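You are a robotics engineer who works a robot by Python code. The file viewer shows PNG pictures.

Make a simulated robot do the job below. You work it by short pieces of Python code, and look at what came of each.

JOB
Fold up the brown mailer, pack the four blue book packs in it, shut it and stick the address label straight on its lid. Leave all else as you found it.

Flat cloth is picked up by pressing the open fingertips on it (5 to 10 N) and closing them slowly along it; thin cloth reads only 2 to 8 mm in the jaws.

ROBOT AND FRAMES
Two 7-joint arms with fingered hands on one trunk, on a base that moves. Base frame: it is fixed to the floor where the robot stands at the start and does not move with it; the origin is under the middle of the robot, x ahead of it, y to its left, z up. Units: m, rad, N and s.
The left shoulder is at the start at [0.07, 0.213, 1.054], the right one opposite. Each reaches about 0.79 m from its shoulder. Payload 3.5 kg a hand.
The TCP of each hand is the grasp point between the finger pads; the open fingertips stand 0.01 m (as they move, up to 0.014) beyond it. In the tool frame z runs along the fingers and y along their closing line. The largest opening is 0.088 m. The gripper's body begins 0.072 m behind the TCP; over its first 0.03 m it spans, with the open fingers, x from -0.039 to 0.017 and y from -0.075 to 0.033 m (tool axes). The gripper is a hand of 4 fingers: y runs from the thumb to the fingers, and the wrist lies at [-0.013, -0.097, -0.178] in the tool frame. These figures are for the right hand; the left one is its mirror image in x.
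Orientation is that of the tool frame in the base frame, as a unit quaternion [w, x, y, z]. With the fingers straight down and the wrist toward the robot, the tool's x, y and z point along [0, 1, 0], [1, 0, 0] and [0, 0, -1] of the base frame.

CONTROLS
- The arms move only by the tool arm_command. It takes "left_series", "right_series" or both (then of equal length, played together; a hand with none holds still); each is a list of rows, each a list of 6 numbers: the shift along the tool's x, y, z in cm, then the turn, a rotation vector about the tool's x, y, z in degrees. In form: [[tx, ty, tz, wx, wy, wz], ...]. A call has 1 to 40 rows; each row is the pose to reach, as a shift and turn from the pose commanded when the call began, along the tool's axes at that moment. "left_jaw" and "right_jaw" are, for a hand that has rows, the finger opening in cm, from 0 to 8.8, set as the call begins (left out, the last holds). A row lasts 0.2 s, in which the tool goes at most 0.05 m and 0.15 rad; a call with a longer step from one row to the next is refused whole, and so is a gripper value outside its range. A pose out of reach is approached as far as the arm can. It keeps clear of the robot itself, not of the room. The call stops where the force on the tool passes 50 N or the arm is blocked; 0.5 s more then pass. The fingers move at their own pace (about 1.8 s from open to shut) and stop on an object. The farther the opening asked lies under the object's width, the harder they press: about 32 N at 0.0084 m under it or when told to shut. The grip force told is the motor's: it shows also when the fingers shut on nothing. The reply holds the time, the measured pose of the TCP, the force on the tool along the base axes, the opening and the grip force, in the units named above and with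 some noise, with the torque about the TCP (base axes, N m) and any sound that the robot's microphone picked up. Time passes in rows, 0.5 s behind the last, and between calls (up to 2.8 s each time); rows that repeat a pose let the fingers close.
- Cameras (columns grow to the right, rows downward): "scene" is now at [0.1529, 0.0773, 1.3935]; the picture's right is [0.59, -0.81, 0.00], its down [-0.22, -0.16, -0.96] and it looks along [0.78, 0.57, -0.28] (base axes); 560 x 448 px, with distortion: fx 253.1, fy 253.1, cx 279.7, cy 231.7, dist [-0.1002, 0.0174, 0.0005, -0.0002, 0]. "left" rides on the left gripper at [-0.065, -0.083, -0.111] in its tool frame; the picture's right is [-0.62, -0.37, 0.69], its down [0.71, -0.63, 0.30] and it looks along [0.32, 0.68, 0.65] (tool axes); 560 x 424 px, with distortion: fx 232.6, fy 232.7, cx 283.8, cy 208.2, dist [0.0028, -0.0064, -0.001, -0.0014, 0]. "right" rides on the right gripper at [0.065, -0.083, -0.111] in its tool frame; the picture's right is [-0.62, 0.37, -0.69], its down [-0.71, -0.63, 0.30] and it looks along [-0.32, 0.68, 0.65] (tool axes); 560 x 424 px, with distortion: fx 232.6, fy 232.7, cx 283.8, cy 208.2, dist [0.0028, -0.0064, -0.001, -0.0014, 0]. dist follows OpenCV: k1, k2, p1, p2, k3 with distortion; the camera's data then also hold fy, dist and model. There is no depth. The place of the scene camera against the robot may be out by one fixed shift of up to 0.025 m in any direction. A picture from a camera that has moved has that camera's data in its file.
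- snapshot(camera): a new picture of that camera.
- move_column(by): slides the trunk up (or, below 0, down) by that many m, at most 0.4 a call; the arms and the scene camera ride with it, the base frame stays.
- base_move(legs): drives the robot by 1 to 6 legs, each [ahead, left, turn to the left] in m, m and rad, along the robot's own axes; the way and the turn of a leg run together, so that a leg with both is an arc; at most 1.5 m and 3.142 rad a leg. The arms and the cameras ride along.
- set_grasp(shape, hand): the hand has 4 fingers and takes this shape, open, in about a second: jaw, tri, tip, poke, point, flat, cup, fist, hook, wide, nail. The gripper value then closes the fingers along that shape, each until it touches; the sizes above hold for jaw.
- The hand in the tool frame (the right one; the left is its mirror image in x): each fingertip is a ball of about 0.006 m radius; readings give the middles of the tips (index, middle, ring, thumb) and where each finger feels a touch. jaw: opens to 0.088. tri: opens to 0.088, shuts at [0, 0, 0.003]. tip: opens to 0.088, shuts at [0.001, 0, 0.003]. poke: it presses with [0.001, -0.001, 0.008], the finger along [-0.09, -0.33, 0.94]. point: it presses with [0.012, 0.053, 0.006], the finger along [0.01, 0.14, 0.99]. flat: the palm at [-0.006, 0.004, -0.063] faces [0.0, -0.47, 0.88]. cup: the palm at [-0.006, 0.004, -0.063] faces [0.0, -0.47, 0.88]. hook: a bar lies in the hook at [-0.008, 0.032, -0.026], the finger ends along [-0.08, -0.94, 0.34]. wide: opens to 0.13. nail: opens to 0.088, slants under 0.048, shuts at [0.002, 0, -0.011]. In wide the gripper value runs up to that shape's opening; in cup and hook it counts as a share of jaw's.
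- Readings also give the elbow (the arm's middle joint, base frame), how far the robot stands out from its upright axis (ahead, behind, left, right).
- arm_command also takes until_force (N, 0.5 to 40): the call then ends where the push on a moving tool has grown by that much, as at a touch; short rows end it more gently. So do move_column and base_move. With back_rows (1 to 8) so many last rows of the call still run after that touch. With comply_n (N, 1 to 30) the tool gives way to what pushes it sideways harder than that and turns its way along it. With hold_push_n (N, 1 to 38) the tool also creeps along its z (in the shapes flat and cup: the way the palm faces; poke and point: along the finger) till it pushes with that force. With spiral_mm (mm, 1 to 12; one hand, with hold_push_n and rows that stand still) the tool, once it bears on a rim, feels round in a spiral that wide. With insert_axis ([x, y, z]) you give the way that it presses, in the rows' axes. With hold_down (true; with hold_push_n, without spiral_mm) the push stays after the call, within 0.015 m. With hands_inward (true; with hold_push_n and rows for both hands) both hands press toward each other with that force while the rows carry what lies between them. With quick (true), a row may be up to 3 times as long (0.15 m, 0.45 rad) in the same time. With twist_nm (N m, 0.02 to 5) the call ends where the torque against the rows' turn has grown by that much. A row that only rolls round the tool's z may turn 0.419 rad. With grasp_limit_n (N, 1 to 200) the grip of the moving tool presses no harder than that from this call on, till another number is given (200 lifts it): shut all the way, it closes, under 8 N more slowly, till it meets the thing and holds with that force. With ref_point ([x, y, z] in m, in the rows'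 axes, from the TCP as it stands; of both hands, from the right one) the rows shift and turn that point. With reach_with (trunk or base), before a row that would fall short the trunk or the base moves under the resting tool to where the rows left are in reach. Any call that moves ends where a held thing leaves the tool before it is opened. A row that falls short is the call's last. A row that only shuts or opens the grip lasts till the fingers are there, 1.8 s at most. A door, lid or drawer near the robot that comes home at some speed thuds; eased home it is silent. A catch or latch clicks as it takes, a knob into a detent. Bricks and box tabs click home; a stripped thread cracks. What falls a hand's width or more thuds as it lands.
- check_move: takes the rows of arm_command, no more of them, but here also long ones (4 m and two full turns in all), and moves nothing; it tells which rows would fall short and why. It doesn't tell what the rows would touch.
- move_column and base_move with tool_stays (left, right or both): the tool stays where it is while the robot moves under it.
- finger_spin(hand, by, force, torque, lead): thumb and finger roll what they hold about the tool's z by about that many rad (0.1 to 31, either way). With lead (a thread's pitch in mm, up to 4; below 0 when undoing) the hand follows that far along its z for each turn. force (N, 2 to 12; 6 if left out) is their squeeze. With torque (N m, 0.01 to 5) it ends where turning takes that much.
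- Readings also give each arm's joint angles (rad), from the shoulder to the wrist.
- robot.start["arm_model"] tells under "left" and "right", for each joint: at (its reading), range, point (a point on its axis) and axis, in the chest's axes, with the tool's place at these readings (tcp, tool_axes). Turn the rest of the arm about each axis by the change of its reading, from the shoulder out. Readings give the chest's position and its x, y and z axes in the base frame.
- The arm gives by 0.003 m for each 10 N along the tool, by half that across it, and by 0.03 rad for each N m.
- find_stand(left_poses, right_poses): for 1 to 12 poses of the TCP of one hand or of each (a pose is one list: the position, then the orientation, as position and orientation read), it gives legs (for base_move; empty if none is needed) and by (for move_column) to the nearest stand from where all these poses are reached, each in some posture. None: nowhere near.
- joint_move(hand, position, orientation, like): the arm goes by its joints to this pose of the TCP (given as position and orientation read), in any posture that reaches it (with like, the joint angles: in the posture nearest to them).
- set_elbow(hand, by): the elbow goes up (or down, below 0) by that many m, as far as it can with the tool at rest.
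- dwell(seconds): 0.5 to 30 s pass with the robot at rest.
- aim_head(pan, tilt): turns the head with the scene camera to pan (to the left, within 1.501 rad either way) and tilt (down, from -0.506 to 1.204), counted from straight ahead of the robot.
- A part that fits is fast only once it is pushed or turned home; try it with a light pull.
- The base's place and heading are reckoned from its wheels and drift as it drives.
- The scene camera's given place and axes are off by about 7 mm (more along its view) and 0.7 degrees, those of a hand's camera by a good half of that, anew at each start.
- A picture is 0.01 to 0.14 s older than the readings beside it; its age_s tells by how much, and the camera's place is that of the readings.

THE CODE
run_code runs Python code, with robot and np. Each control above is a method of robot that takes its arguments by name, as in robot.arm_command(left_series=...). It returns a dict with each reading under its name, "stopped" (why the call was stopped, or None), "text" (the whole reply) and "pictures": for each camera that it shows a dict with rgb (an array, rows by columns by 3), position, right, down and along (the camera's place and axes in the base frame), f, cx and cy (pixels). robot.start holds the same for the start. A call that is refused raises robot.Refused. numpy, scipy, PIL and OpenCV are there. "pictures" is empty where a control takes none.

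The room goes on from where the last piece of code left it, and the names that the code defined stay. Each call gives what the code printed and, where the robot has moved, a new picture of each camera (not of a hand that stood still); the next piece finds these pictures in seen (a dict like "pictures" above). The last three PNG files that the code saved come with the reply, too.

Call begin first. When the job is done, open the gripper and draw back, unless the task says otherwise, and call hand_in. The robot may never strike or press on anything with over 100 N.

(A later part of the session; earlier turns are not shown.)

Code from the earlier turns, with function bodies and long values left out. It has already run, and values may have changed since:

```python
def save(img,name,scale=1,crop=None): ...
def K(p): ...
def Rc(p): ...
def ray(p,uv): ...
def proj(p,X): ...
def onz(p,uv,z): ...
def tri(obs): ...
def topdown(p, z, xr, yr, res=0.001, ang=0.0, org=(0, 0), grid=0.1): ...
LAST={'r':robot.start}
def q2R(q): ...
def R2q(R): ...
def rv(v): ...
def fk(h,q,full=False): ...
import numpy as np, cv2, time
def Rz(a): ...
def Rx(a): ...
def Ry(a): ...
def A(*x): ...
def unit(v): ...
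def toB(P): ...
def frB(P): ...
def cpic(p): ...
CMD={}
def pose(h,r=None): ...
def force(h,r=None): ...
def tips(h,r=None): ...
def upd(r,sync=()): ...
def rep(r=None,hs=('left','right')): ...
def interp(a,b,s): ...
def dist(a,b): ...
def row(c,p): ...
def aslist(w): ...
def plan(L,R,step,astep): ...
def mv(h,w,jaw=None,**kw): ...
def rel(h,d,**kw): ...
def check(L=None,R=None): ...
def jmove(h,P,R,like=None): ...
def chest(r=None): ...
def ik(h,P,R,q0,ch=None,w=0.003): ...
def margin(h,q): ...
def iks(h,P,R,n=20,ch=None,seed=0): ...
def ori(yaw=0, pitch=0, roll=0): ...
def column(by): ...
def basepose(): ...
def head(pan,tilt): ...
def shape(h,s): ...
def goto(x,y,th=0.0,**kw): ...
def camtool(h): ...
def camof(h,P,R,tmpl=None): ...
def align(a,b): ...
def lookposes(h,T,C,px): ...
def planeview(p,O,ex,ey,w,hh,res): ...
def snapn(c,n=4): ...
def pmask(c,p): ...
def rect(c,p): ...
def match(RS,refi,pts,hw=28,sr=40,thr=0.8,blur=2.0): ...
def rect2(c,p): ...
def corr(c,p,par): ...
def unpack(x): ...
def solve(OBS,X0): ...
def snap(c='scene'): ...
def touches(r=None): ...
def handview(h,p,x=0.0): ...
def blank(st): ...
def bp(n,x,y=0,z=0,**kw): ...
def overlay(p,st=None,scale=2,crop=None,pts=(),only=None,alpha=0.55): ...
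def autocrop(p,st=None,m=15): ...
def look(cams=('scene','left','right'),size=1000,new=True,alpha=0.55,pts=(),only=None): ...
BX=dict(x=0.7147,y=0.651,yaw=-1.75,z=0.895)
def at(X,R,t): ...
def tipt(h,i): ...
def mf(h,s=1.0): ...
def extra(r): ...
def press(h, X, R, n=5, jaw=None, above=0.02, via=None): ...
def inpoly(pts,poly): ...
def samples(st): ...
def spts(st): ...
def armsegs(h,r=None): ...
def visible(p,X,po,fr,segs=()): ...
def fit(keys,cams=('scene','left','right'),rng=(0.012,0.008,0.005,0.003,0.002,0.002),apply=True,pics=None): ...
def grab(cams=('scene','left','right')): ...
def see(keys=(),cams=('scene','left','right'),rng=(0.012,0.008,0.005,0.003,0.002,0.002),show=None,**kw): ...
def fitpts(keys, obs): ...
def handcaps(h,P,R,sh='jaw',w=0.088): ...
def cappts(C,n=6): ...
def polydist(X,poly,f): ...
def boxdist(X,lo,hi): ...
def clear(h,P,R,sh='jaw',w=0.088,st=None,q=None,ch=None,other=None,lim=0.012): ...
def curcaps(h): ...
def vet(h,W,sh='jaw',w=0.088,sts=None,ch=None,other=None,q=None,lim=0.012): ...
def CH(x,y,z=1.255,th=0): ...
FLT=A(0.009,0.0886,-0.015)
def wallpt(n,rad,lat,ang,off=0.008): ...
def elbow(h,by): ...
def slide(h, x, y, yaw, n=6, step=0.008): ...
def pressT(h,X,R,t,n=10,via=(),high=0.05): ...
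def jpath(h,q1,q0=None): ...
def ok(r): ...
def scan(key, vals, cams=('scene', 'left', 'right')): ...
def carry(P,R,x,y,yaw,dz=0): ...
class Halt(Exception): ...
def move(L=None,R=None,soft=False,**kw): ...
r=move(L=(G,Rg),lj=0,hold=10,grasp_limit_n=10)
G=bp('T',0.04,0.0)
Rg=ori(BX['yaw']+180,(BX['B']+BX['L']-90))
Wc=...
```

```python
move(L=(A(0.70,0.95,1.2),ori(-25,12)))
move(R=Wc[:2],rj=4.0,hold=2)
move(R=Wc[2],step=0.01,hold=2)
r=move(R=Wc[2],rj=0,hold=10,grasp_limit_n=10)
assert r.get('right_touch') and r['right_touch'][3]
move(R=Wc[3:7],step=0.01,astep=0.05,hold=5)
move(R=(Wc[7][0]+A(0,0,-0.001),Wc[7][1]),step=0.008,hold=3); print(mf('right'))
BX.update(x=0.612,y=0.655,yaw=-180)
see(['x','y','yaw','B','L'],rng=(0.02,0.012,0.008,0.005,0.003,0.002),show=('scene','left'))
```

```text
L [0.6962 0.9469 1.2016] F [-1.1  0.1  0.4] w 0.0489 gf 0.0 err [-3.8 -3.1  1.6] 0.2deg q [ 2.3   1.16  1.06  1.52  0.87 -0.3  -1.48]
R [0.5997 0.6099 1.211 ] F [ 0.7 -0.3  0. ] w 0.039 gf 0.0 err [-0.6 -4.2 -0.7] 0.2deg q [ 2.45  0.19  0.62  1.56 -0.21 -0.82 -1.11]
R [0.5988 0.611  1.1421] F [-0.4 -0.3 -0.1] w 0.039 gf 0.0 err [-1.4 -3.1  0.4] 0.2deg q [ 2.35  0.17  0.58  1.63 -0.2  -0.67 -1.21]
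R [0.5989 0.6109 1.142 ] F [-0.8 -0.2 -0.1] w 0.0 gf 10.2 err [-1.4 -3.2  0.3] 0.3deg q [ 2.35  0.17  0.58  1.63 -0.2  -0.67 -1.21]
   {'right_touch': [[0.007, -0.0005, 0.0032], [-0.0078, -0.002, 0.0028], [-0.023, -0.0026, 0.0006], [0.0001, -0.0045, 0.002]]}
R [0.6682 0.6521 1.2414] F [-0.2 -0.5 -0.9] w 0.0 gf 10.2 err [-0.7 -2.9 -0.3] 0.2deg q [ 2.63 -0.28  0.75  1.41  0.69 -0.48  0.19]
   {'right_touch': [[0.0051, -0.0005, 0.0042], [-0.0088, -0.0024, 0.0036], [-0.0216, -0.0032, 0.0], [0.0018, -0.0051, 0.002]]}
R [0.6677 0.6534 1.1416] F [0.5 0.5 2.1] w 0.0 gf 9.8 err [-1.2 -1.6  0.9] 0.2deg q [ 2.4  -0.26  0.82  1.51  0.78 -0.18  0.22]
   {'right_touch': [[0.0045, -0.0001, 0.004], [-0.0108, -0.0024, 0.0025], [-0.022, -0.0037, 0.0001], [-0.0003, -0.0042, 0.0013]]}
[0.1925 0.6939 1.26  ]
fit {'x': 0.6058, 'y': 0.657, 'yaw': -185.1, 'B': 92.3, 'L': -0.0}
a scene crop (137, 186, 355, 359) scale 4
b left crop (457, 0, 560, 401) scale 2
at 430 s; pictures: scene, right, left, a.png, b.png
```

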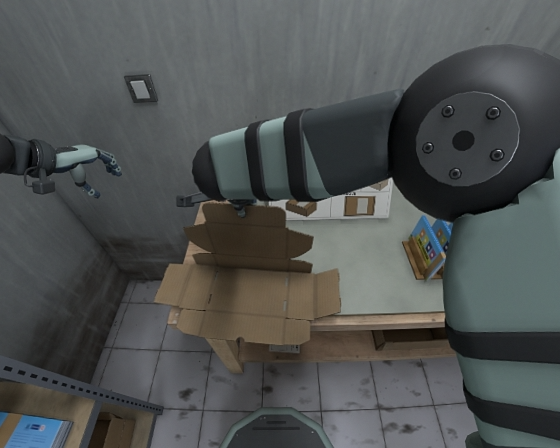

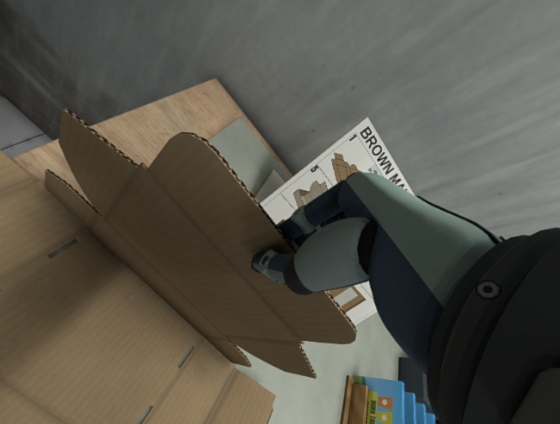

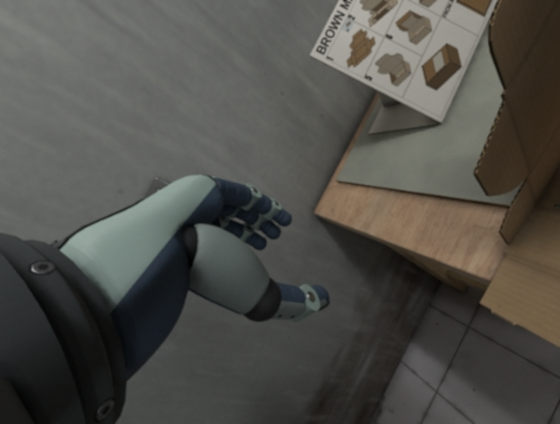

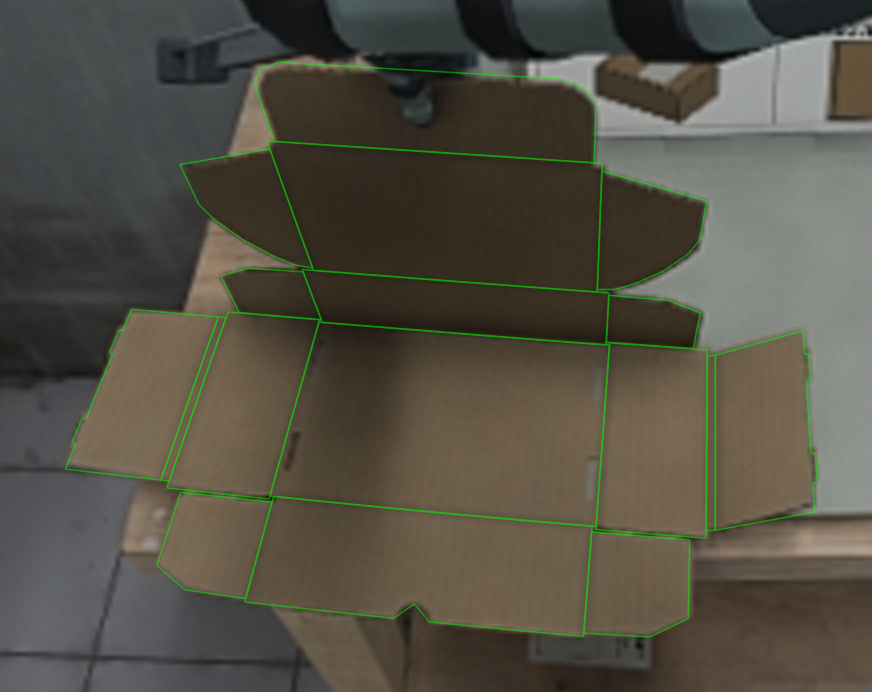

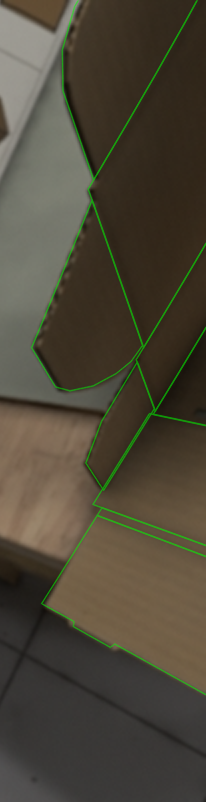

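```python
P,R=CMD['right']
move(R=[(P+A(0,0,0.005),R),carry(P,R,0.612,0.657,-180,0.005),carry(P,R,0.612,0.657,-180,0.001)],step=0.004,astep=0.03,hold=2)
move(R=CMD['right'],rj=5,hold=6)
move(R=[(CMD['right'][0]+A(0,-0.02,0.07),CMD['right'][1]),(A(0.58,0.50,1.21),ori(45,0)),(A(0.56,0.48,1.08),ori(65,10))])
BX.update(x=0.612,y=0.657,yaw=180)
see(['x','y','yaw','B','L','Ia'],rng=(0.01,0.008,0.005,0.003,0.002),show=('scene',))
Rh=ori(72,18); Xh=bp('Ob',0.05,0.008)+A(0,0,0.009)
vet('right',[(Xh+A(0,-0.1,0.08),Rh),(Xh+A(0,0,0.06),Rh),(Xh,Rh)],w=0.015,lim=0.02); check(R=[(Xh+A(0,0,0.05),Rh),(Xh,Rh)]); oc=handcaps('right',Xh,Rh,'jaw',0.015)
sched=[(0,-48,33,0.025),(0,-48,33,0.008),(20,-48,33,0.008),(40,-48,30,0.008),(60,-48,25,0.008)]
W=[at(wallpt('Ib',0.059,0.01,a,off),ori(yw,pt),FLT) for a,yw,pt,off in sched]
app=[(W[0][0]+A(0.02,0.045,0.16),W[0][1]),(W[0][0]+A(0.02,0.045,0.0),W[0][1])]
vet('left',app+W,'flat',sts=[{},{}]+[{'Ib':s[0]} for s in sched],other=oc,lim=0.05)
check(L=app+W)
```

```text
R [0.6745 0.6568 1.1435] F [0.7 1.2 0.7] w 0.0 gf 10.2 err [-0.5 -3.8  1.8] 0.2deg q [ 2.39 -0.25  0.8   1.49  0.72 -0.18  0.13]
   {'right_touch': [[0.0047, 0.0, 0.0046], [-0.0081, -0.0011, 0.0033], [-0.0225, -0.0023, -0.0004], [-0.0008, -0.0042, 0.0016]]}
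R [0.6743 0.6568 1.1435] F [ 0.8  0.8 -0.4] w 0.0484 gf 0.1 err [-0.8 -3.8  1.8] 0.2deg q [ 2.39 -0.25  0.8   1.49  0.72 -0.18  0.13]
R [0.5595 0.4766 1.0803] F [-0.2  0.1 -1.1] w 0.0484 gf 0.2 err [-0.5 -3.4  0.3] 0.2deg q [ 2.39  0.78  0.48  2.18  0.08 -0.12 -1.39]
fit {'x': 0.6043, 'y': 0.659, 'yaw': 178.3, 'B': 89.7, 'L': 1.3, 'Ia': 37.1}
a scene crop (135, 185, 354, 357) scale 4
0 [0.601 0.717 0.984] ok [ 1.8  0.1  0.8  1.6 -0.1  0.1 -1.3] m0.50 {}
1 [0.601 0.817 0.964] ok [ 1.6 -0.2  0.9  1.3 -0.   0.1 -1.2] m0.21 {}
2 [0.601 0.817 0.904] ok [ 1.5 -0.2  0.8  1.1 -0.1  0.  -1.3] m0.16 {'thT|Ob': -4, 'midT|Ob': 3, 'idxT|Ob': 3, 'thT|bench': 4, 'rngT|Ob': 6, 'th1|Ob': 7}
every row is in reach
right fingertips at the last pose, as now bent (base frame): [[0.189, 1.021, 0.911], [0.203, 1.023, 0.911], [0.218, 1.024, 0.914], [0.201, 0.963, 0.892]]
0 [0.571 0.991 0.969] ok [ 1.6  1.5  0.8  1.5 -0.4 -0.8 -1.8] m1.06 {'fore|shelf': -3, 'upper|shelf': 23}
1 [0.571 0.991 0.809] ok [ 0.5  1.   1.7  0.7 -0.6 -1.1 -1.8] m0.67 {'fore|shelf': 17, 'idxT|Ib': 35, 'midT|Ib': 36, 'thT|Ib': 41}
2 [0.551 0.946 0.809] ok [ 0.5  1.1  1.6  1.1 -0.6 -0.8 -1.9] m0.89 {'midT|Ib': 15, 'idxT|Ib': 16, 'rngT|Ib': 19, 'thT|Ib': 22, 'idxT|bench': 33, 'fore|shelf': 36}
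3 [0.551 0.946 0.826] ok [ 0.5  1.2  1.6  1.2 -0.5 -0.8 -1.9] m0.92 {'midT|Ib': -2, 'idxT|Ib': 1, 'rngT|Ib': 4, 'thT|Ib': 7, 'idxT|bench': 33, 'fore|shelf': 33}
4 [0.551 0.945 0.848] ok [ 0.6  1.2  1.6  1.3 -0.5 -0.7 -1.9] m0.96 {'midT|Ib': 1, 'idxT|Ib': 3, 'thT|Ib': 8, 'rngT|Ib': 9, 'fore|shelf': 32, 'idxT|bench': 35}
5 [0.548 0.94  0.872] ok [ 0.7  1.4  1.5  1.5 -0.3 -0.7 -2. ] m0.98 {'idxT|Ib': 0, 'midT|Ib': 1, 'thT|Ib': 7, 'rngT|Ib': 13, 'upper|shelf': 33, 'fore|shelf': 36}
6 [0.545 0.929 0.894] ok [ 0.8  1.4  1.6  1.6 -0.1 -0.5 -2.1] m0.88 {'idxT|Ib': -2, 'midT|Ib': 1, 'thT|Ib': 6, 'rngT|Ib': 16, 'upper|shelf': 26, 'midT|other': 30}
every row is in reach
left fingertips at the last pose, as now bent (base frame): [[0.124, 1.054, 0.906], [0.129, 1.067, 0.906], [0.133, 1.08, 0.909], [0.073, 1.081, 0.88]]
at 439 s; pictures: scene, right, a.png
```

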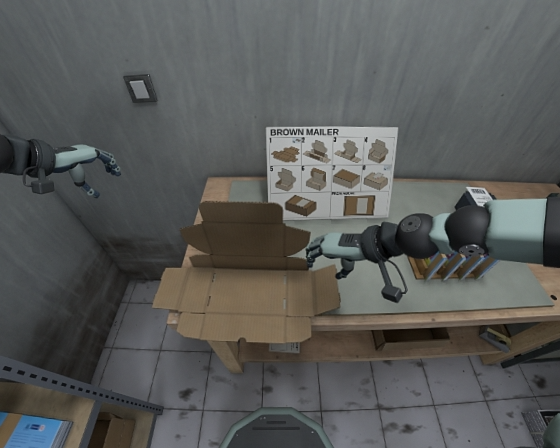

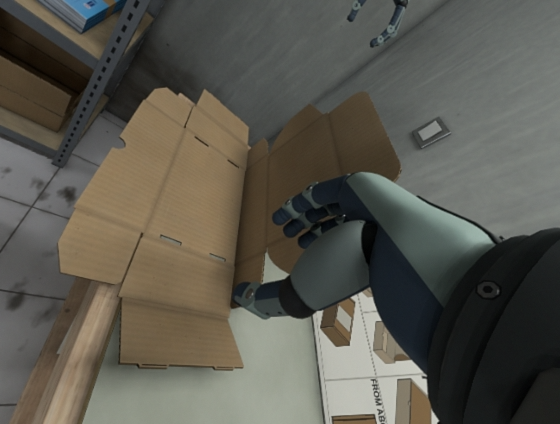

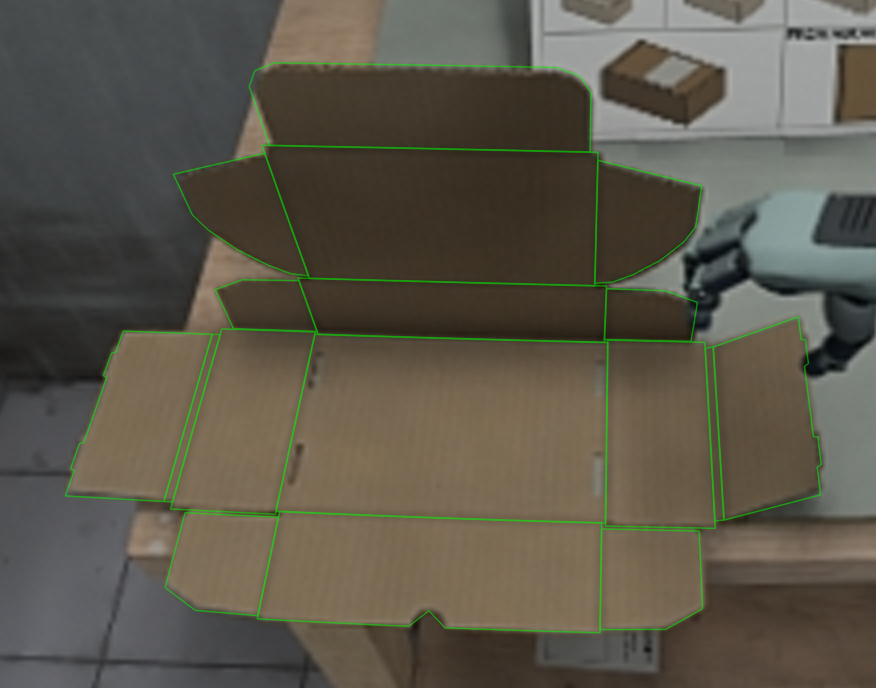

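```python
THL=A(0,-0.0269,-0.0124)
Rh=ori(80,25); Xh=bp('Ob',0.045,0.04)+A(0,0,0.012)
vet('right',[(Xh+A(0,-0.1,0.08),Rh),(Xh+A(0,0,0.06),Rh),(Xh,Rh)],w=0.008,lim=0.02); check(R=[(Xh+A(0,0,0.05),Rh),(Xh,Rh)]); oc=handcaps('right',Xh,Rh,'jaw',0.008)
sched=[(0,0.061,-90,24,0.012),(0,0.061,-90,24,0.008),(20,0.061,-90,22,0.008),(40,0.06,-90,20,0.008),(60,0.058,-90,20,0.008)]
W=[at(wallpt('Ib',rad,-0.012,a,off),ori(yw,pt),THL) for a,rad,yw,pt,off in sched]
app=[(W[0][0]+A(0.0,0.03,0.12),W[0][1]),(W[0][0]+A(0.0,0.03,0.0),W[0][1])]
vet('left',app+W,'nail',w=0.04,sts=[{},{}]+[{'Ib':s[0]} for s in sched],other=oc,lim=0.03)
check(L=app+W)
```

```text
0 [0.569 0.713 0.987] ok [ 1.7  0.2  0.8  1.7 -0.3  0.  -1.5] m0.59 {}
1 [0.569 0.813 0.967] ok [ 1.6 -0.1  0.9  1.4 -0.2  0.  -1.4] m0.30 {}
2 [0.569 0.813 0.907] ok [ 1.4 -0.1  0.8  1.2 -0.3 -0.  -1.4] m0.26 {'thT|Ob': -1, 'midT|Ob': 7, 'idxT|Ob': 7, 'thT|bench': 7, 'th1|Ob': 8, 'rngT|Ob': 9}
every row is in reach
right fingertips at the last pose, as now bent (base frame): [[0.158, 1.001, 0.917], [0.171, 1.005, 0.918], [0.186, 1.008, 0.92], [0.178, 0.948, 0.892]]
0 [0.624 0.905 1.003] ok [ 1.7  0.9  0.8  1.   0.2 -1.4 -2.3] m0.65 {}
1 [0.624 0.905 0.883] ok [ 1.2  0.7  1.1  0.6  0.1 -1.5 -2.3] m0.52 {'idxT|Ib': 1, 'mid1|Ib': 3, 'midT|Ib': 5, 'rng1|Ib': 7, 'rngT|Ib': 8, 'idx1|Ib': 9}
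2 [0.624 0.875 0.883] ok [ 1.3  0.8  1.   0.7  0.1 -1.3 -2.3] m0.67 {'idxT|Ib': 1, 'mid1|Ib': 3, 'midT|Ib': 5, 'th1|Ib': 5, 'thT|Ib': 5, 'th0|Ib': 7}
3 [0.624 0.875 0.887] ok [ 1.3  0.8  1.   0.8  0.1 -1.3 -2.3] m0.67 {'thT|Ib': 1, 'th1|Ib': 5, 'idxT|Ib': 5, 'mid1|Ib': 7, 'midT|Ib': 9, 'th0|Ib': 10}
4 [0.624 0.874 0.908] ok [ 1.4  0.8  1.   0.9  0.2 -1.3 -2.3] m0.67 {'thT|Ib': 1, 'th1|Ib': 8, 'th0|Ib': 11, 'mid1|Ib': 13, 'midT|Ib': 14, 'rng1|Ib': 14}
5 [0.623 0.865 0.927] ok [ 1.5  0.9  0.9  1.1  0.2 -1.2 -2.3] m0.67 {'thT|Ib': 0, 'th1|Ib': 10, 'th0|Ib': 12, 'rng1|Ib': 15, 'mid1|Ib': 16, 'idx1|other': 16}
6 [0.623 0.849 0.942] ok [ 1.5  0.9  0.9  1.1  0.3 -1.1 -2.3] m0.69 {'thT|Ib': 0, 'rng1|Ib': 12, 'rngT|Ib': 13, 'th0|Ib': 14, 'th1|Ib': 14, 'midT|Ib': 15}
every row is in reach
left fingertips at the last pose, as now bent (base frame): [[0.212, 1.001, 0.951], [0.224, 1.007, 0.951], [0.236, 1.014, 0.954], [0.191, 1.057, 0.931]]
at 439 s; pictures: scene
```

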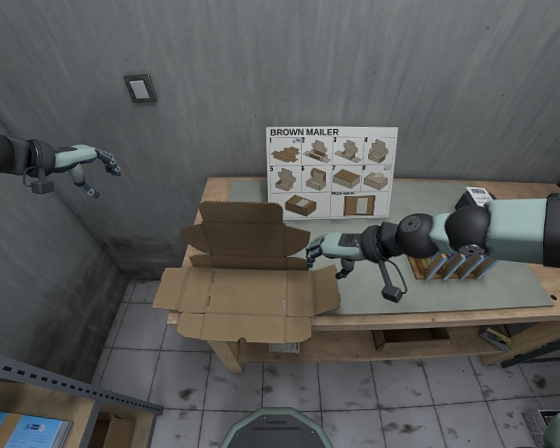

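```python
shape('left','nail'); move(L=(A(0.625,0.93,1.05),W[0][1]),lj=4,hold=2)
press('right',bp('Ob',0.045,0.04),Rh,n=7,jaw=0.8,via=[(Xh+A(0,-0.1,0.09),Rh)]); print(tips('right'))
BX.update(Ob=-8,Ib=8); see(['x','y','yaw','Ob','Ib'],rng=(0.006,0.004,0.003,0.002),show=('right','left'))
print(bp('Ib',0.069,-0.012))
```

```text
L [0.624  0.9284 1.0526] F [ 0.  -0.1 -0.8] w 0.04 gf 0.1 err [-1.  -1.6  2.6] 0.2deg q [ 1.85  0.97  0.75  1.04  0.34 -1.44 -2.31]
STOPPED: stopped in row 6 (right hand): the force on the tool changed by as much as was asked; the commanded pose now lies on the row's line, as far along as the tool got
R [0.5686 0.8113 0.906 ] F [-0.5  0.3  1.3] w 0.007 gf 0.0 err [0. 0. 0.] 0.0deg q [ 1.44 -0.14  0.78  1.23 -0.28  0.02 -1.44]
   {'right_touch': [None, None, None, [0.0032, -0.0129, 0.01]]}
R [0.5689 0.8143 0.9032] F [-0.7 -1.   5.1] w 0.0085 gf 0.1 err [0. 0. 0.] 0.0deg q [ 1.43 -0.15  0.78  1.21 -0.29  0.01 -1.44]
   {'right_still pressing with': 7, 'right_touch': [None, None, None, [0.003, -0.0111, 0.0101]]}
[[0.5654 0.8245 0.9047]
 [0.5792 0.8228 0.9054]
 [0.5942 0.8194 0.9081]
 [0.5669 0.8058 0.8973]]
fit {'x': 0.6052, 'y': 0.6587, 'yaw': 178.6, 'Ob': -4.2, 'Ib': 0.7}
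a right crop (39, 143, 560, 398) scale 2
b left crop (175, 112, 515, 368) scale 3
[0.6232 0.912  0.8851]
at 450 s; pictures: scene, right, left, a.png, b.png
```

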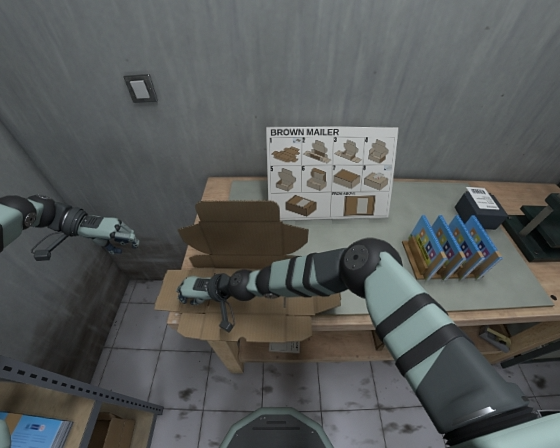

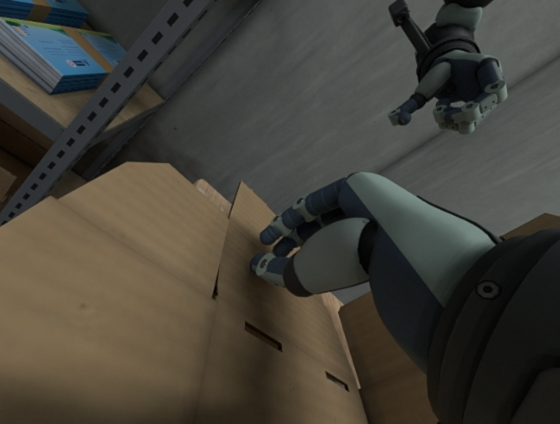

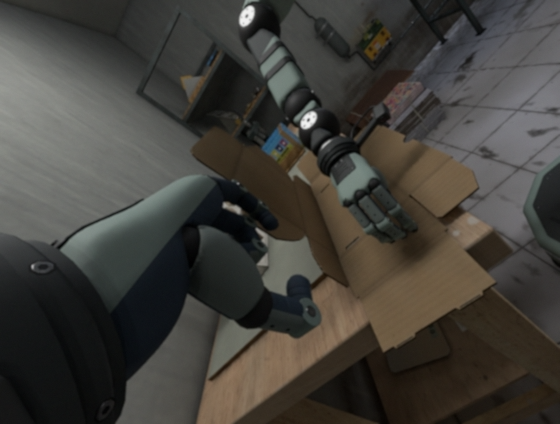

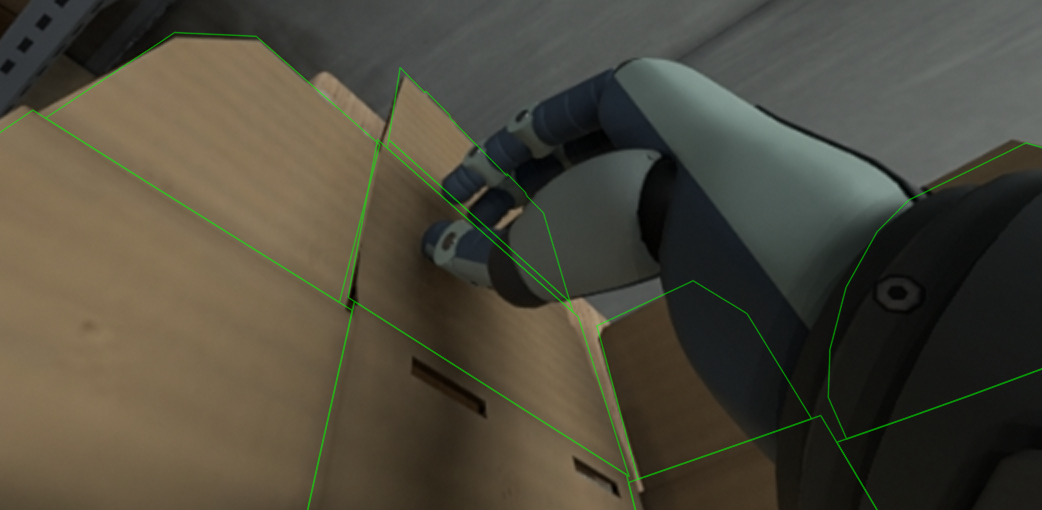

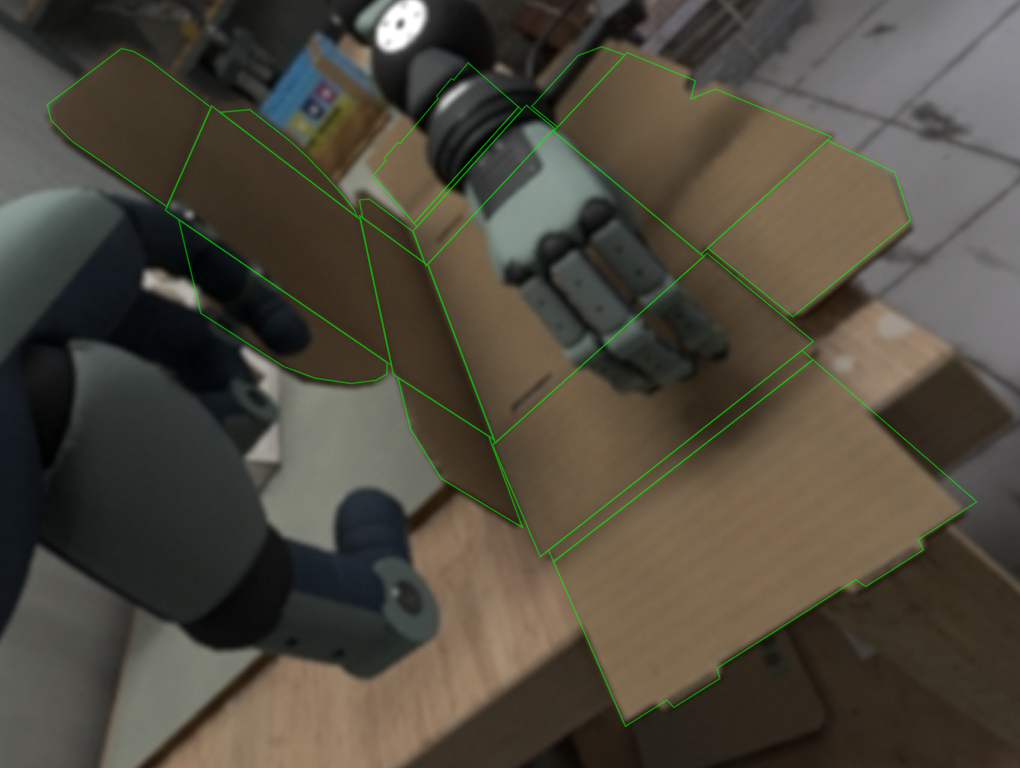

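```python
sched=[(0,0.061,-90,28,0.013),(0,0.061,-90,26,0.008),(20,0.061,-90,22,0.008),(40,0.06,-90,20,0.008),(58,0.058,-90,20,0.008),(72,0.056,-90,20,0.008)]
W=[at(wallpt('Ib',rad,-0.012,a,off),ori(yw,pt),THL) for a,rad,yw,pt,off in sched]
app=[(W[0][0]+A(0.0,0.028,0.06),W[0][1]),(W[0][0]+A(0.0,0.028,0.0),W[0][1])]
vet('left',W[-2:],'nail',w=0.04,sts=[{'Ib':s[0]} for s in sched[-2:]],other=curcaps('right'),lim=0.02)
move(L=app+[W[0]],step=0.01,hold=2)
move(L=W[1:4],step=0.005,hold=2); 
assert LAST['r'].get('left_touch')
move(L=W[4:],step=0.005,hold=3); print(mf('left'))
move(L=[W[4],(W[4][0]+A(0,0.06,0.005),W[4][1]),(W[4][0]+A(0,0.07,0.08),W[4][1])],step=0.01,hold=2)
BX['Ib']=36; see(['x','y','yaw','Ib'],show=('scene','left'))
```

```text
0 [0.623 0.854 0.932] ok [ 1.5  0.9  0.9  1.1  0.2 -1.1 -2.3] m0.71 {'thT|Ib': 0, 'th1|Ib': 12, 'th0|Ib': 13, 'rng1|Ib': 14, 'rngT|Ib': 15, 'idx1|other': 15}
1 [0.622 0.841 0.939] ok [ 1.5  0.9  0.9  1.2  0.2 -1.1 -2.3] m0.72 {'thT|Ib': 0, 'rngT|Ib': 11, 'rng1|Ib': 11, 'idx1|other': 12, 'midT|Ib': 13, 'idx0|other': 13}
L [0.622  0.8733 0.8772] F [ 0.4 -0.3 -0.5] w 0.0403 gf 0.1 err [-1.  -0.2  3.6] 0.4deg q [ 1.18  0.75  1.11  0.69  0.07 -1.4  -2.31]
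   {'left_touch': [None, None, None, [-0.001, -0.0237, -0.0164]], 'right_still pressing with': 7, 'right_touch': [None, None, None, [0.0031, -0.0123, 0.0103]]}
L [0.6205 0.8656 0.9207] F [-0.   1.6 -1.8] w 0.0415 gf 0.1 err [-2.4 -1.2  3.1] 0.2deg q [ 1.5   0.87  0.89  1.07  0.16 -1.15 -2.29]
   {'left_touch': [None, None, None, [-0.0039, -0.0216, -0.0139]], 'right_still pressing with': 7, 'right_touch': [None, None, None, [0.003, -0.0123, 0.0105]]}
L [0.6211 0.8402 0.9425] F [-0.2  0.7 -1.1] w 0.0415 gf 0.0 err [-1.2 -1.2  3.2] 0.2deg q [ 1.56  0.9   0.96  1.21  0.3  -1.06 -2.33]
   {'left_touch': [None, None, None, [-0.0051, -0.0216, -0.012]], 'right_still pressing with': 7, 'right_touch': [None, None, None, [0.003, -0.0138, 0.0109]]}
[ 0.2079  1.3161 -0.95  ]
L [0.6209 0.9211 1.0175] F [-1.3 -0.4  0.3] w 0.0404 gf 0.1 err [-1.7 -2.7  5.6] 0.3deg q [ 1.82  0.95  0.73  1.09  0.32 -1.33 -2.33]
   {'right_still pressing with': 7, 'right_touch': [None, None, None, [0.0029, -0.0128, 0.0103]]}
fit {'x': 0.6058, 'y': 0.6576, 'yaw': 179.1, 'Ib': 34.1}
a scene crop (135, 184, 355, 356) scale 4
b left crop (129, 93, 465, 332) scale 3
at 466 s; pictures: scene, left, a.png, b.png
```

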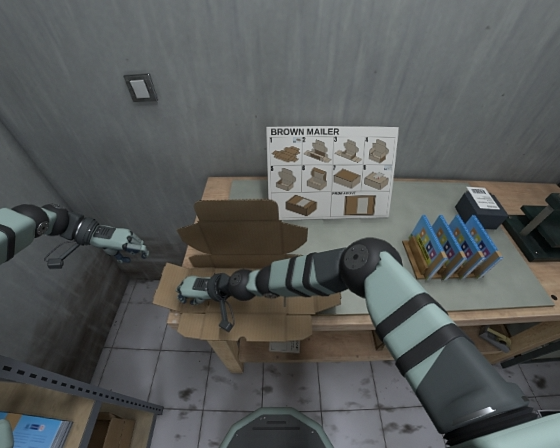

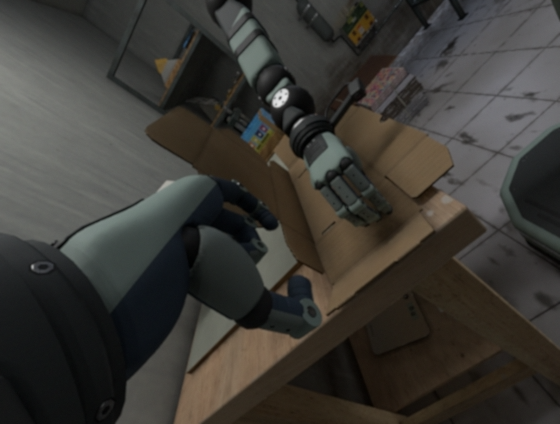

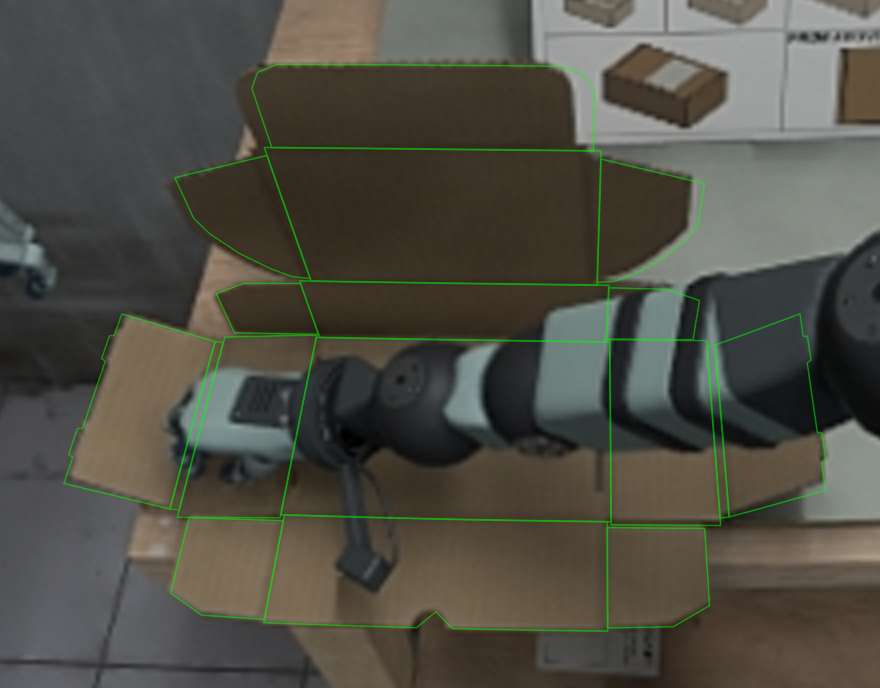

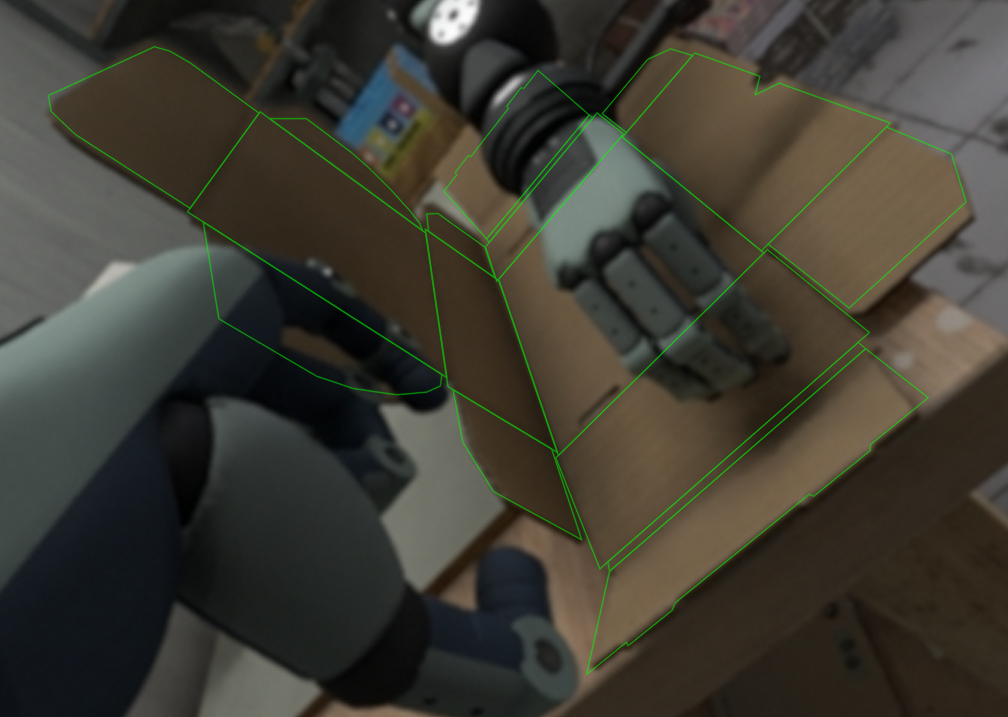

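```python
move(R=[(CMD['right'][0]+A(0,-0.02,0.08),CMD['right'][1]),(A(0.55,0.50,1.06),ori(65,10)),(A(0.56,0.30,1.12),ori(50,10))])
move(L=(A(0.62,0.90,1.22),ori(-40,5))); shape('left','jaw')
BX['Ob']=0; see(['x','y','yaw','B','L','Ob','Ib'],rng=(0.008,0.005,0.003,0.002),show=('scene',))
G=bp('T',0.04,0.0); Rg=ori(BX['yaw']-180,(BX['B']+BX['L']-90))
move(L=[(G+A(0,0.1,0.08),ori(-20,0)),(G+A(0,0,0.07),Rg)],lj=4,hold=2)
move(L=(G,Rg),step=0.01,hold=2)
r=move(L=(G,Rg),lj=0,hold=10,grasp_limit_n=10); assert r.get('left_touch') and r['left_touch'][3]
move(L=[(G+A(0,0,0.012),Rg),carry(G,Rg,0.612,0.52,180,0.012),carry(G,Rg,0.612,0.52,180,0.0)],step=0.008,hold=2)
move(L=CMD['left'],lj=5,hold=6)
move(L=[(CMD['left'][0]+A(0,0,0.07),CMD['left'][1]),(A(0.58,0.76,1.20),ori(-35,10))])
goto(0.10,0.51,0)
BX.update(x=0.608,y=0.52,yaw=180); see(['x','y','yaw','B','L','Ia','Ib'],show=('scene',))
```

```text
R [0.5628 0.2981 1.1141] F [ 0.  -0.4 -0.1] w 0.0088 gf 0.1 err [ 2.8 -1.9 -5.9] 0.5deg q [ 2.98  1.35  0.2   2.08  0.65 -0.37 -1.64]
L [0.6167 0.8953 1.2225] F [-0.  -0.3  0.4] w 0.0404 gf 0.1 err [-3.3 -4.7  2.5] 0.2deg q [ 2.53  1.17  0.99  1.73  1.05 -0.47 -1.53]
fit {'x': 0.6058, 'y': 0.6585, 'yaw': 179.0, 'B': 90.0, 'L': 1.1, 'Ob': -1.0, 'Ib': 42.8}
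a scene crop (135, 185, 354, 356) scale 4
L [0.6697 0.6547 1.2156] F [ 0.3 -0.4 -0.7] w 0.0399 gf 0.0 err [-1.2 -2.6  3.6] 0.2deg q [ 2.35  0.31  1.15  1.68  1.16 -0.06 -0.23]
L [0.6705 0.6562 1.1448] F [-0.3  0.6  0.8] w 0.0399 gf 0.1 err [-0.5 -1.2  2.8] 0.3deg q [ 2.22  0.33  1.1   1.78  1.09  0.11 -0.16]
L [0.6708 0.656  1.1451] F [ 0.1 -0.4 -0.4] w 0.0001 gf 9.9 err [-0.1 -1.4  3.1] 0.2deg q [ 2.22  0.33  1.1   1.78  1.09  0.11 -0.16]
   {'left_touch': [[-0.0042, -0.0025, 0.0034], [0.0089, -0.0033, 0.0019], [0.0228, -0.0034, -0.0002], [-0.0004, -0.006, 0.0033]]}
L [0.6749 0.5192 1.1437] F [-0.1  0.4  2.1] w 0.0001 gf 10.0 err [-2.2 -0.8  1.7] 0.4deg q [ 2.17 -0.13  1.14  1.37  1.15 -0.02 -0.06]
   {'left_touch': [[-0.005, -0.0021, 0.0027], [0.0084, -0.0036, 0.0024], [0.0234, -0.0041, -0.0002], [0.001, -0.0048, 0.0019]]}
L [0.6751 0.5189 1.1432] F [ 0.3 -0.5 -0.1] w 0.0504 gf 0.0 err [-2.  -1.1  1.2] 0.4deg q [ 2.17 -0.13  1.14  1.37  1.15 -0.02 -0.06]
L [0.5783 0.759  1.2024] F [ 0.6 -0.4  0.5] w 0.0504 gf 0.0 err [-1.7 -1.   2.4] 0.3deg q [ 2.41  1.11  1.17  2.23  0.92 -0.06 -0.94]
L [0.5549 0.684  1.2028] F [-0.9  0.2 -0.9] w 0.0504 gf 0.1 err [0. 0. 0.] 0.0deg q [ 2.41  1.11  1.17  2.23  0.92 -0.07 -0.95]
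R [0.5368 0.2264 1.1146] F [0.6 0.2 0.2] w 0.0088 gf 0.0 err [0. 0. 0.] 0.0deg q [ 2.96  1.36  0.22  2.08  0.65 -0.36 -1.64]
base [0.1011 0.5125 0.0009] [0.512, 0.265, 0.531, 0.575]
fit {'x': 0.6058, 'y': 0.518, 'yaw': 182.8, 'B': 90.8, 'L': 0.9, 'Ia': 39.2, 'Ib': 45.6}
a scene crop (164, 177, 379, 347) scale 4
at 497 s; pictures: scene, right, left, a.png
```

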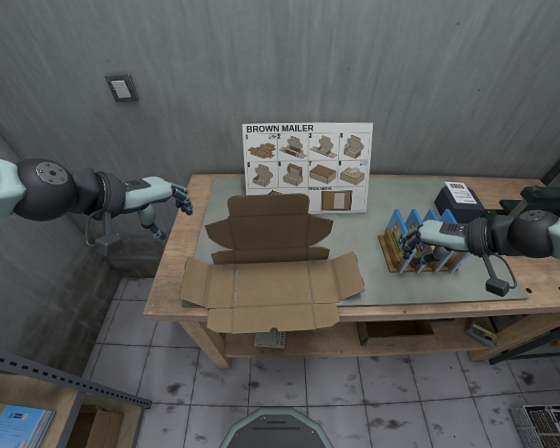

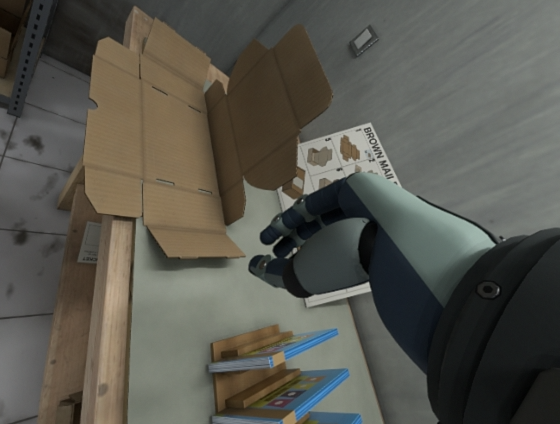

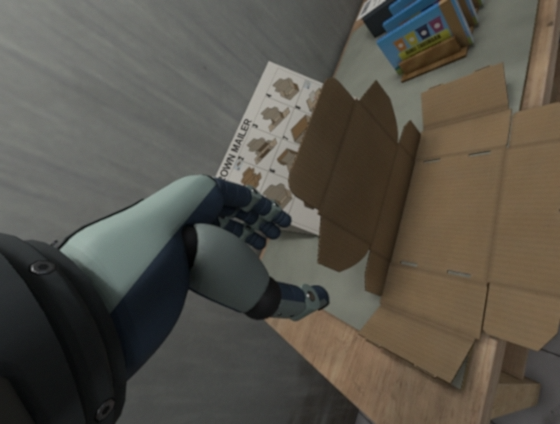

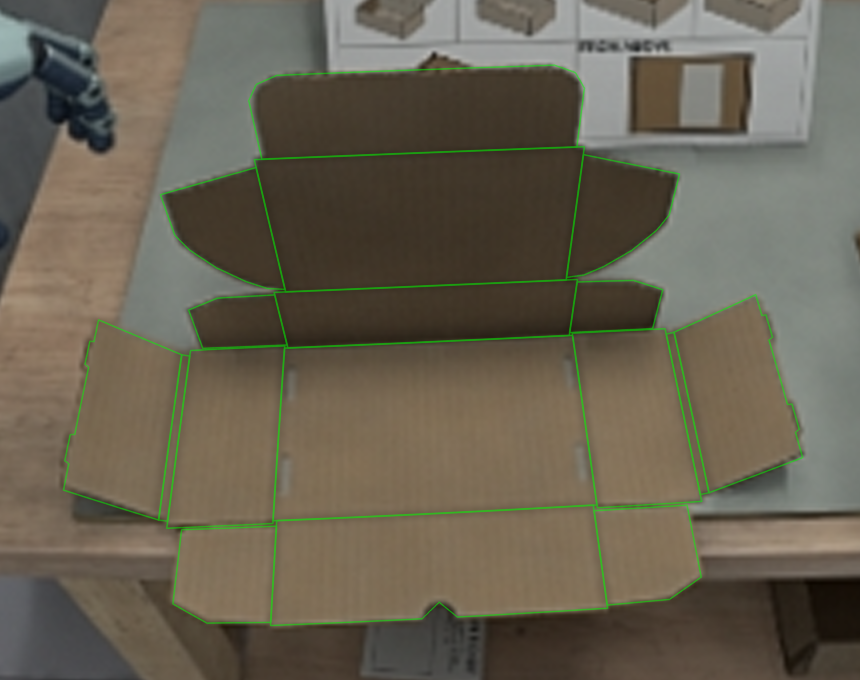

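```python
BX.update(Ob=0,Oa=0)
Rh=ori(88,22); Xh=bp('floor',0.0,0.025)+A(0,0,0.012)
vet('right',[(Xh+A(0,-0.1,0.1),Rh),(Xh+A(0,0,0.06),Rh),(Xh,Rh)],w=0.008,lim=0.02); oc=handcaps('right',Xh,Rh,'jaw',0.008)
print(clear('right',Xh,Rh,'jaw',0.008,{**BX,'F':128},lim=0.03))
sched=[(0,0.058,-45,36,0.022),(0,0.058,-45,36,0.008),(25,0.057,-45,34,0.008),(50,0.056,-45,30,0.008),(75,0.056,-42,24,0.008),(100,0.056,-40,15,0.008),(122,0.056,-40,5,0.008)]
W=[at(wallpt('F',rad,-0.025,a,off),ori(yw,pt),FLT) for a,rad,yw,pt,off in sched]
app=[(A(0.50,0.66,1.03),ori(-45,20)),(W[0][0]+A(-0.04,0.02,0.08),W[0][1]),(W[0][0]+A(-0.04,0.02,0.0),W[0][1])]
vet('left',app+W,'flat',sts=[{}]*3+[{'F':s[0]} for s in sched],other=oc,lim=0.02); check(L=app+W)
```

```text
0 [0.607 0.393 1.007] ok [ 1.8  0.7  0.7  1.5 -0.1 -0.7 -1.8] m1.00 {}
1 [0.607 0.493 0.967] ok [ 1.6  0.5  0.8  1.5 -0.1 -0.5 -1.8] m0.90 {}
2 [0.607 0.493 0.907] ok [ 1.5  0.4  0.8  1.3 -0.2 -0.6 -1.8] m0.84 {'thT|floor': -1, 'thT|mat': 2, 'midT|floor': 6, 'idxT|floor': 6, 'thT|bench': 7, 'rngT|floor': 9}
{'thT|floor': -1, 'thT|mat': 2, 'midT|floor': 6, 'idxT|floor': 6, 'thT|bench': 7, 'th0|F': 8}
0 [0.5  0.66 1.03] ok [ 1.9  1.4  0.9  2.4  0.2  0.3 -1.7] m0.09 {}
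1 [0.387 0.595 0.889] ok [ 0.7  1.   0.8  2.2 -1.   0.1 -2.6] m0.31 {}
2 [0.387 0.595 0.809] ok [ 0.6  0.8  0.9  1.8 -1.1  0.  -2.5] m0.38 {}
3 [0.427 0.575 0.809] ok [ 0.7  0.8  0.9  1.8 -1.   0.1 -2.4] m0.47 {'rngT|F': 11, 'midT|F': 13}
4 [0.427 0.575 0.823] ok [ 0.7  0.8  0.9  1.9 -1.   0.1 -2.4] m0.47 {'rngT|F': -2, 'midT|F': -1, 'idxT|F': 8}
5 [0.429 0.577 0.85 ] ok [ 0.8  0.9  0.9  2.  -0.9  0.2 -2.5] m0.51 {'rngT|F': -3, 'midT|F': 1, 'idxT|F': 14}
6 [0.439 0.58  0.875] ok [ 0.9  0.9  0.9  2.1 -0.8  0.3 -2.4] m0.38 {'rngT|F': -6, 'midT|F': 1, 'idxT|F': 19}
7 [0.452 0.582 0.897] ok [ 1.   1.   1.   2.2 -0.7  0.5 -2.4] m0.27 {'rngT|F': -6, 'midT|F': 1}
8 [0.47  0.585 0.914] ok [ 1.2  1.   1.   2.3 -0.3  0.7 -2. ] m0.21 {'rngT|F': -5, 'midT|F': 1}
9 [0.487 0.59  0.924] ok [ 1.5  0.9  1.1  2.3  0.3  0.7 -1.4] m0.25 {'rngT|F': -3, 'midT|F': 1, 'idxT|F': 19}
every row is in reach
left fingertips at the last pose, as now bent (base frame): [[0.219, 0.729, 0.923], [0.223, 0.743, 0.923], [0.226, 0.756, 0.926], [0.16, 0.75, 0.918]]
at 497 s; pictures: scene
```

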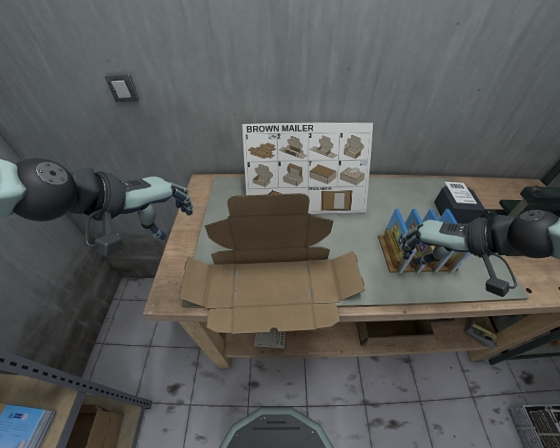

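```python
goto(0.065,0.5125,0); shape('left','flat')
see(['x','y','yaw'],rng=(0.006,0.004,0.003,0.002),show=())
def contact(h,n,ang,rad,lat,R,gap=0.0,key=None,idx=(0,1,2),side=-1,T=None):
    # hand pose whose foremost fingertip touches the outer (side=-1) or inner face of panel n
    T=np.array(LAST['r'][h+'_fingertips'] if T is None else T)[list(idx)]; f=blank({**BX,(key or n):ang})[1][n]; nn=f[1][:,2]*(-side)
    t=T[np.argmax(T@R.T@nn)]
    return at(f[0]+f[1]@A(rad,lat,side*(0.0075+gap)),R,t)
sched=[(0,0.058,-45,36,0.014),(0,0.058,-45,36,0),(25,0.057,-45,34,0),(50,0.056,-45,30,0),(75,0.056,-42,24,0),(100,0.056,-40,15,0),(122,0.056,-40,5,0)]
W=[contact('left','F',a,rad,-0.035,ori(yw,pt),g) for a,rad,yw,pt,g in sched]
app=[(A(0.46,0.66,1.03),ori(-45,20)),(W[0][0]+A(-0.04,0.02,0.08),W[0][1]),(W[0][0]+A(-0.04,0.02,0.0),W[0][1])]
check(L=app+W)
press('right',bp('floor',-0.003,0.025),Rh,n=15,jaw=0.8,via=[(A(0.58,0.33,1.08),ori(75,20)),(Xh+A(0,-0.1,0.1),Rh)])
move(L=app+[W[0]],step=0.02,hold=2); check(L=W[1:])
f0=mf('left')
for w_,s in zip(W[1:],sched[1:]):
    move(L=w_,step=0.006,quiet=True); print(s[0],mf('left',0.6)-f0,np.round(LAST['r']['left_joint angles'],2))
BX['F']=122; see(['x','y','yaw','F'],rng=(0.008,0.005,0.003,0.002))
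```

```text
L [0.5163 0.687  1.204 ] F [-0.8 -0.2  0.4] w 0.0504 gf 0.1 err [0. 0. 0.] 0.0deg q [ 2.41  1.11  1.18  2.23  0.92 -0.07 -0.95]
R [0.4988 0.2299 1.1154] F [0.2 0.8 0.5] w 0.0088 gf 0.1 err [0. 0. 0.] 0.0deg q [ 2.96  1.36  0.22  2.08  0.65 -0.36 -1.64]
base [0.0596 0.5144 0.0039] [0.51, 0.265, 0.534, 0.572]
fit {'x': 0.6066, 'y': 0.5173, 'yaw': 182.8}
a scene crop (168, 167, 377, 334) scale 5
b left crop (258, 54, 554, 377) scale 3
c right crop (101, 14, 360, 275) scale 4
every row is in reach
left fingertips at the last pose, as now bent (base frame): [[0.27, 0.7, 0.947], [0.28, 0.716, 0.941], [0.277, 0.736, 0.945], [0.23, 0.681, 0.967]]
STOPPED: stopped in row 4 (right hand): the force on the tool changed by as much as was asked; the commanded pose now lies on the row's line, as far along as the tool got
R [0.6136 0.4924 0.909 ] F [-0.8  0.5  1. ] w 0.0088 gf 0.1 err [0. 0. 0.] 0.0deg q [ 1.46  0.35  0.79  1.06 -0.3  -0.71 -1.68]
R [0.614  0.4949 0.9076] F [-2.4 -3.7 15.5] w 0.0088 gf 0.0 err [0. 0. 0.] 0.0deg q [ 1.44  0.33  0.79  1.02 -0.31 -0.72 -1.67]
   {'right_still pressing with': 15, 'right_touch': [None, None, None, [0.0042, -0.0113, 0.0088]]}
L [0.4381 0.589  0.8151] F [-18.    2.8   3.9] w 0.0 gf 0.0 err [-8.6 -1.4  1.1] 2.3deg q [ 0.84  0.74  0.84  1.7  -1.    0.11 -2.23]
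   {'left_touch': [None, [0.0024, 0.0892, -0.0154], [0.0281, 0.0843, -0.022], None], 'right_still pressing with': 15, 'right_touch': [None, None, None, [-0.0012, -0.014, 0.0098]]}
every row is in reach
left fingertips at the last pose, as now bent (base frame): [[0.272, 0.699, 0.952], [0.28, 0.707, 0.948], [0.286, 0.735, 0.956], [0.231, 0.684, 0.967]]
0 [12.4632 -1.5646  3.93  ] [ 0.88  0.76  0.84  1.77 -0.98  0.14 -2.23]
25 [17.6232 -3.9155 -4.21  ] [ 0.92  0.76  0.82  1.97 -0.96  0.3  -2.35]
50 [17.8434 -4.1291 -4.17  ] [ 1.04  0.83  0.85  2.09 -0.8   0.42 -2.3 ]
75 [17.5315 -3.8284 -3.63  ] [ 1.18  0.84  0.87  2.17 -0.62  0.61 -2.15]
100 [17.6263 -3.8617 -4.2   ] [ 1.4   0.8   0.92  2.2  -0.16  0.75 -1.71]
122 [17.5131 -3.632  -3.87  ] [ 1.59  0.7   0.98  2.13  0.34  0.65 -1.25]
fit {'x': 0.6065, 'y': 0.5133, 'yaw': 183.7, 'F': 119.4}
a scene crop (170, 166, 379, 311) scale 5
b left crop (0, 0, 348, 424) scale 2
c right crop (0, 36, 560, 424) scale 2
at 527 s; pictures: scene, right, left, a.png, b.png, c.png
```

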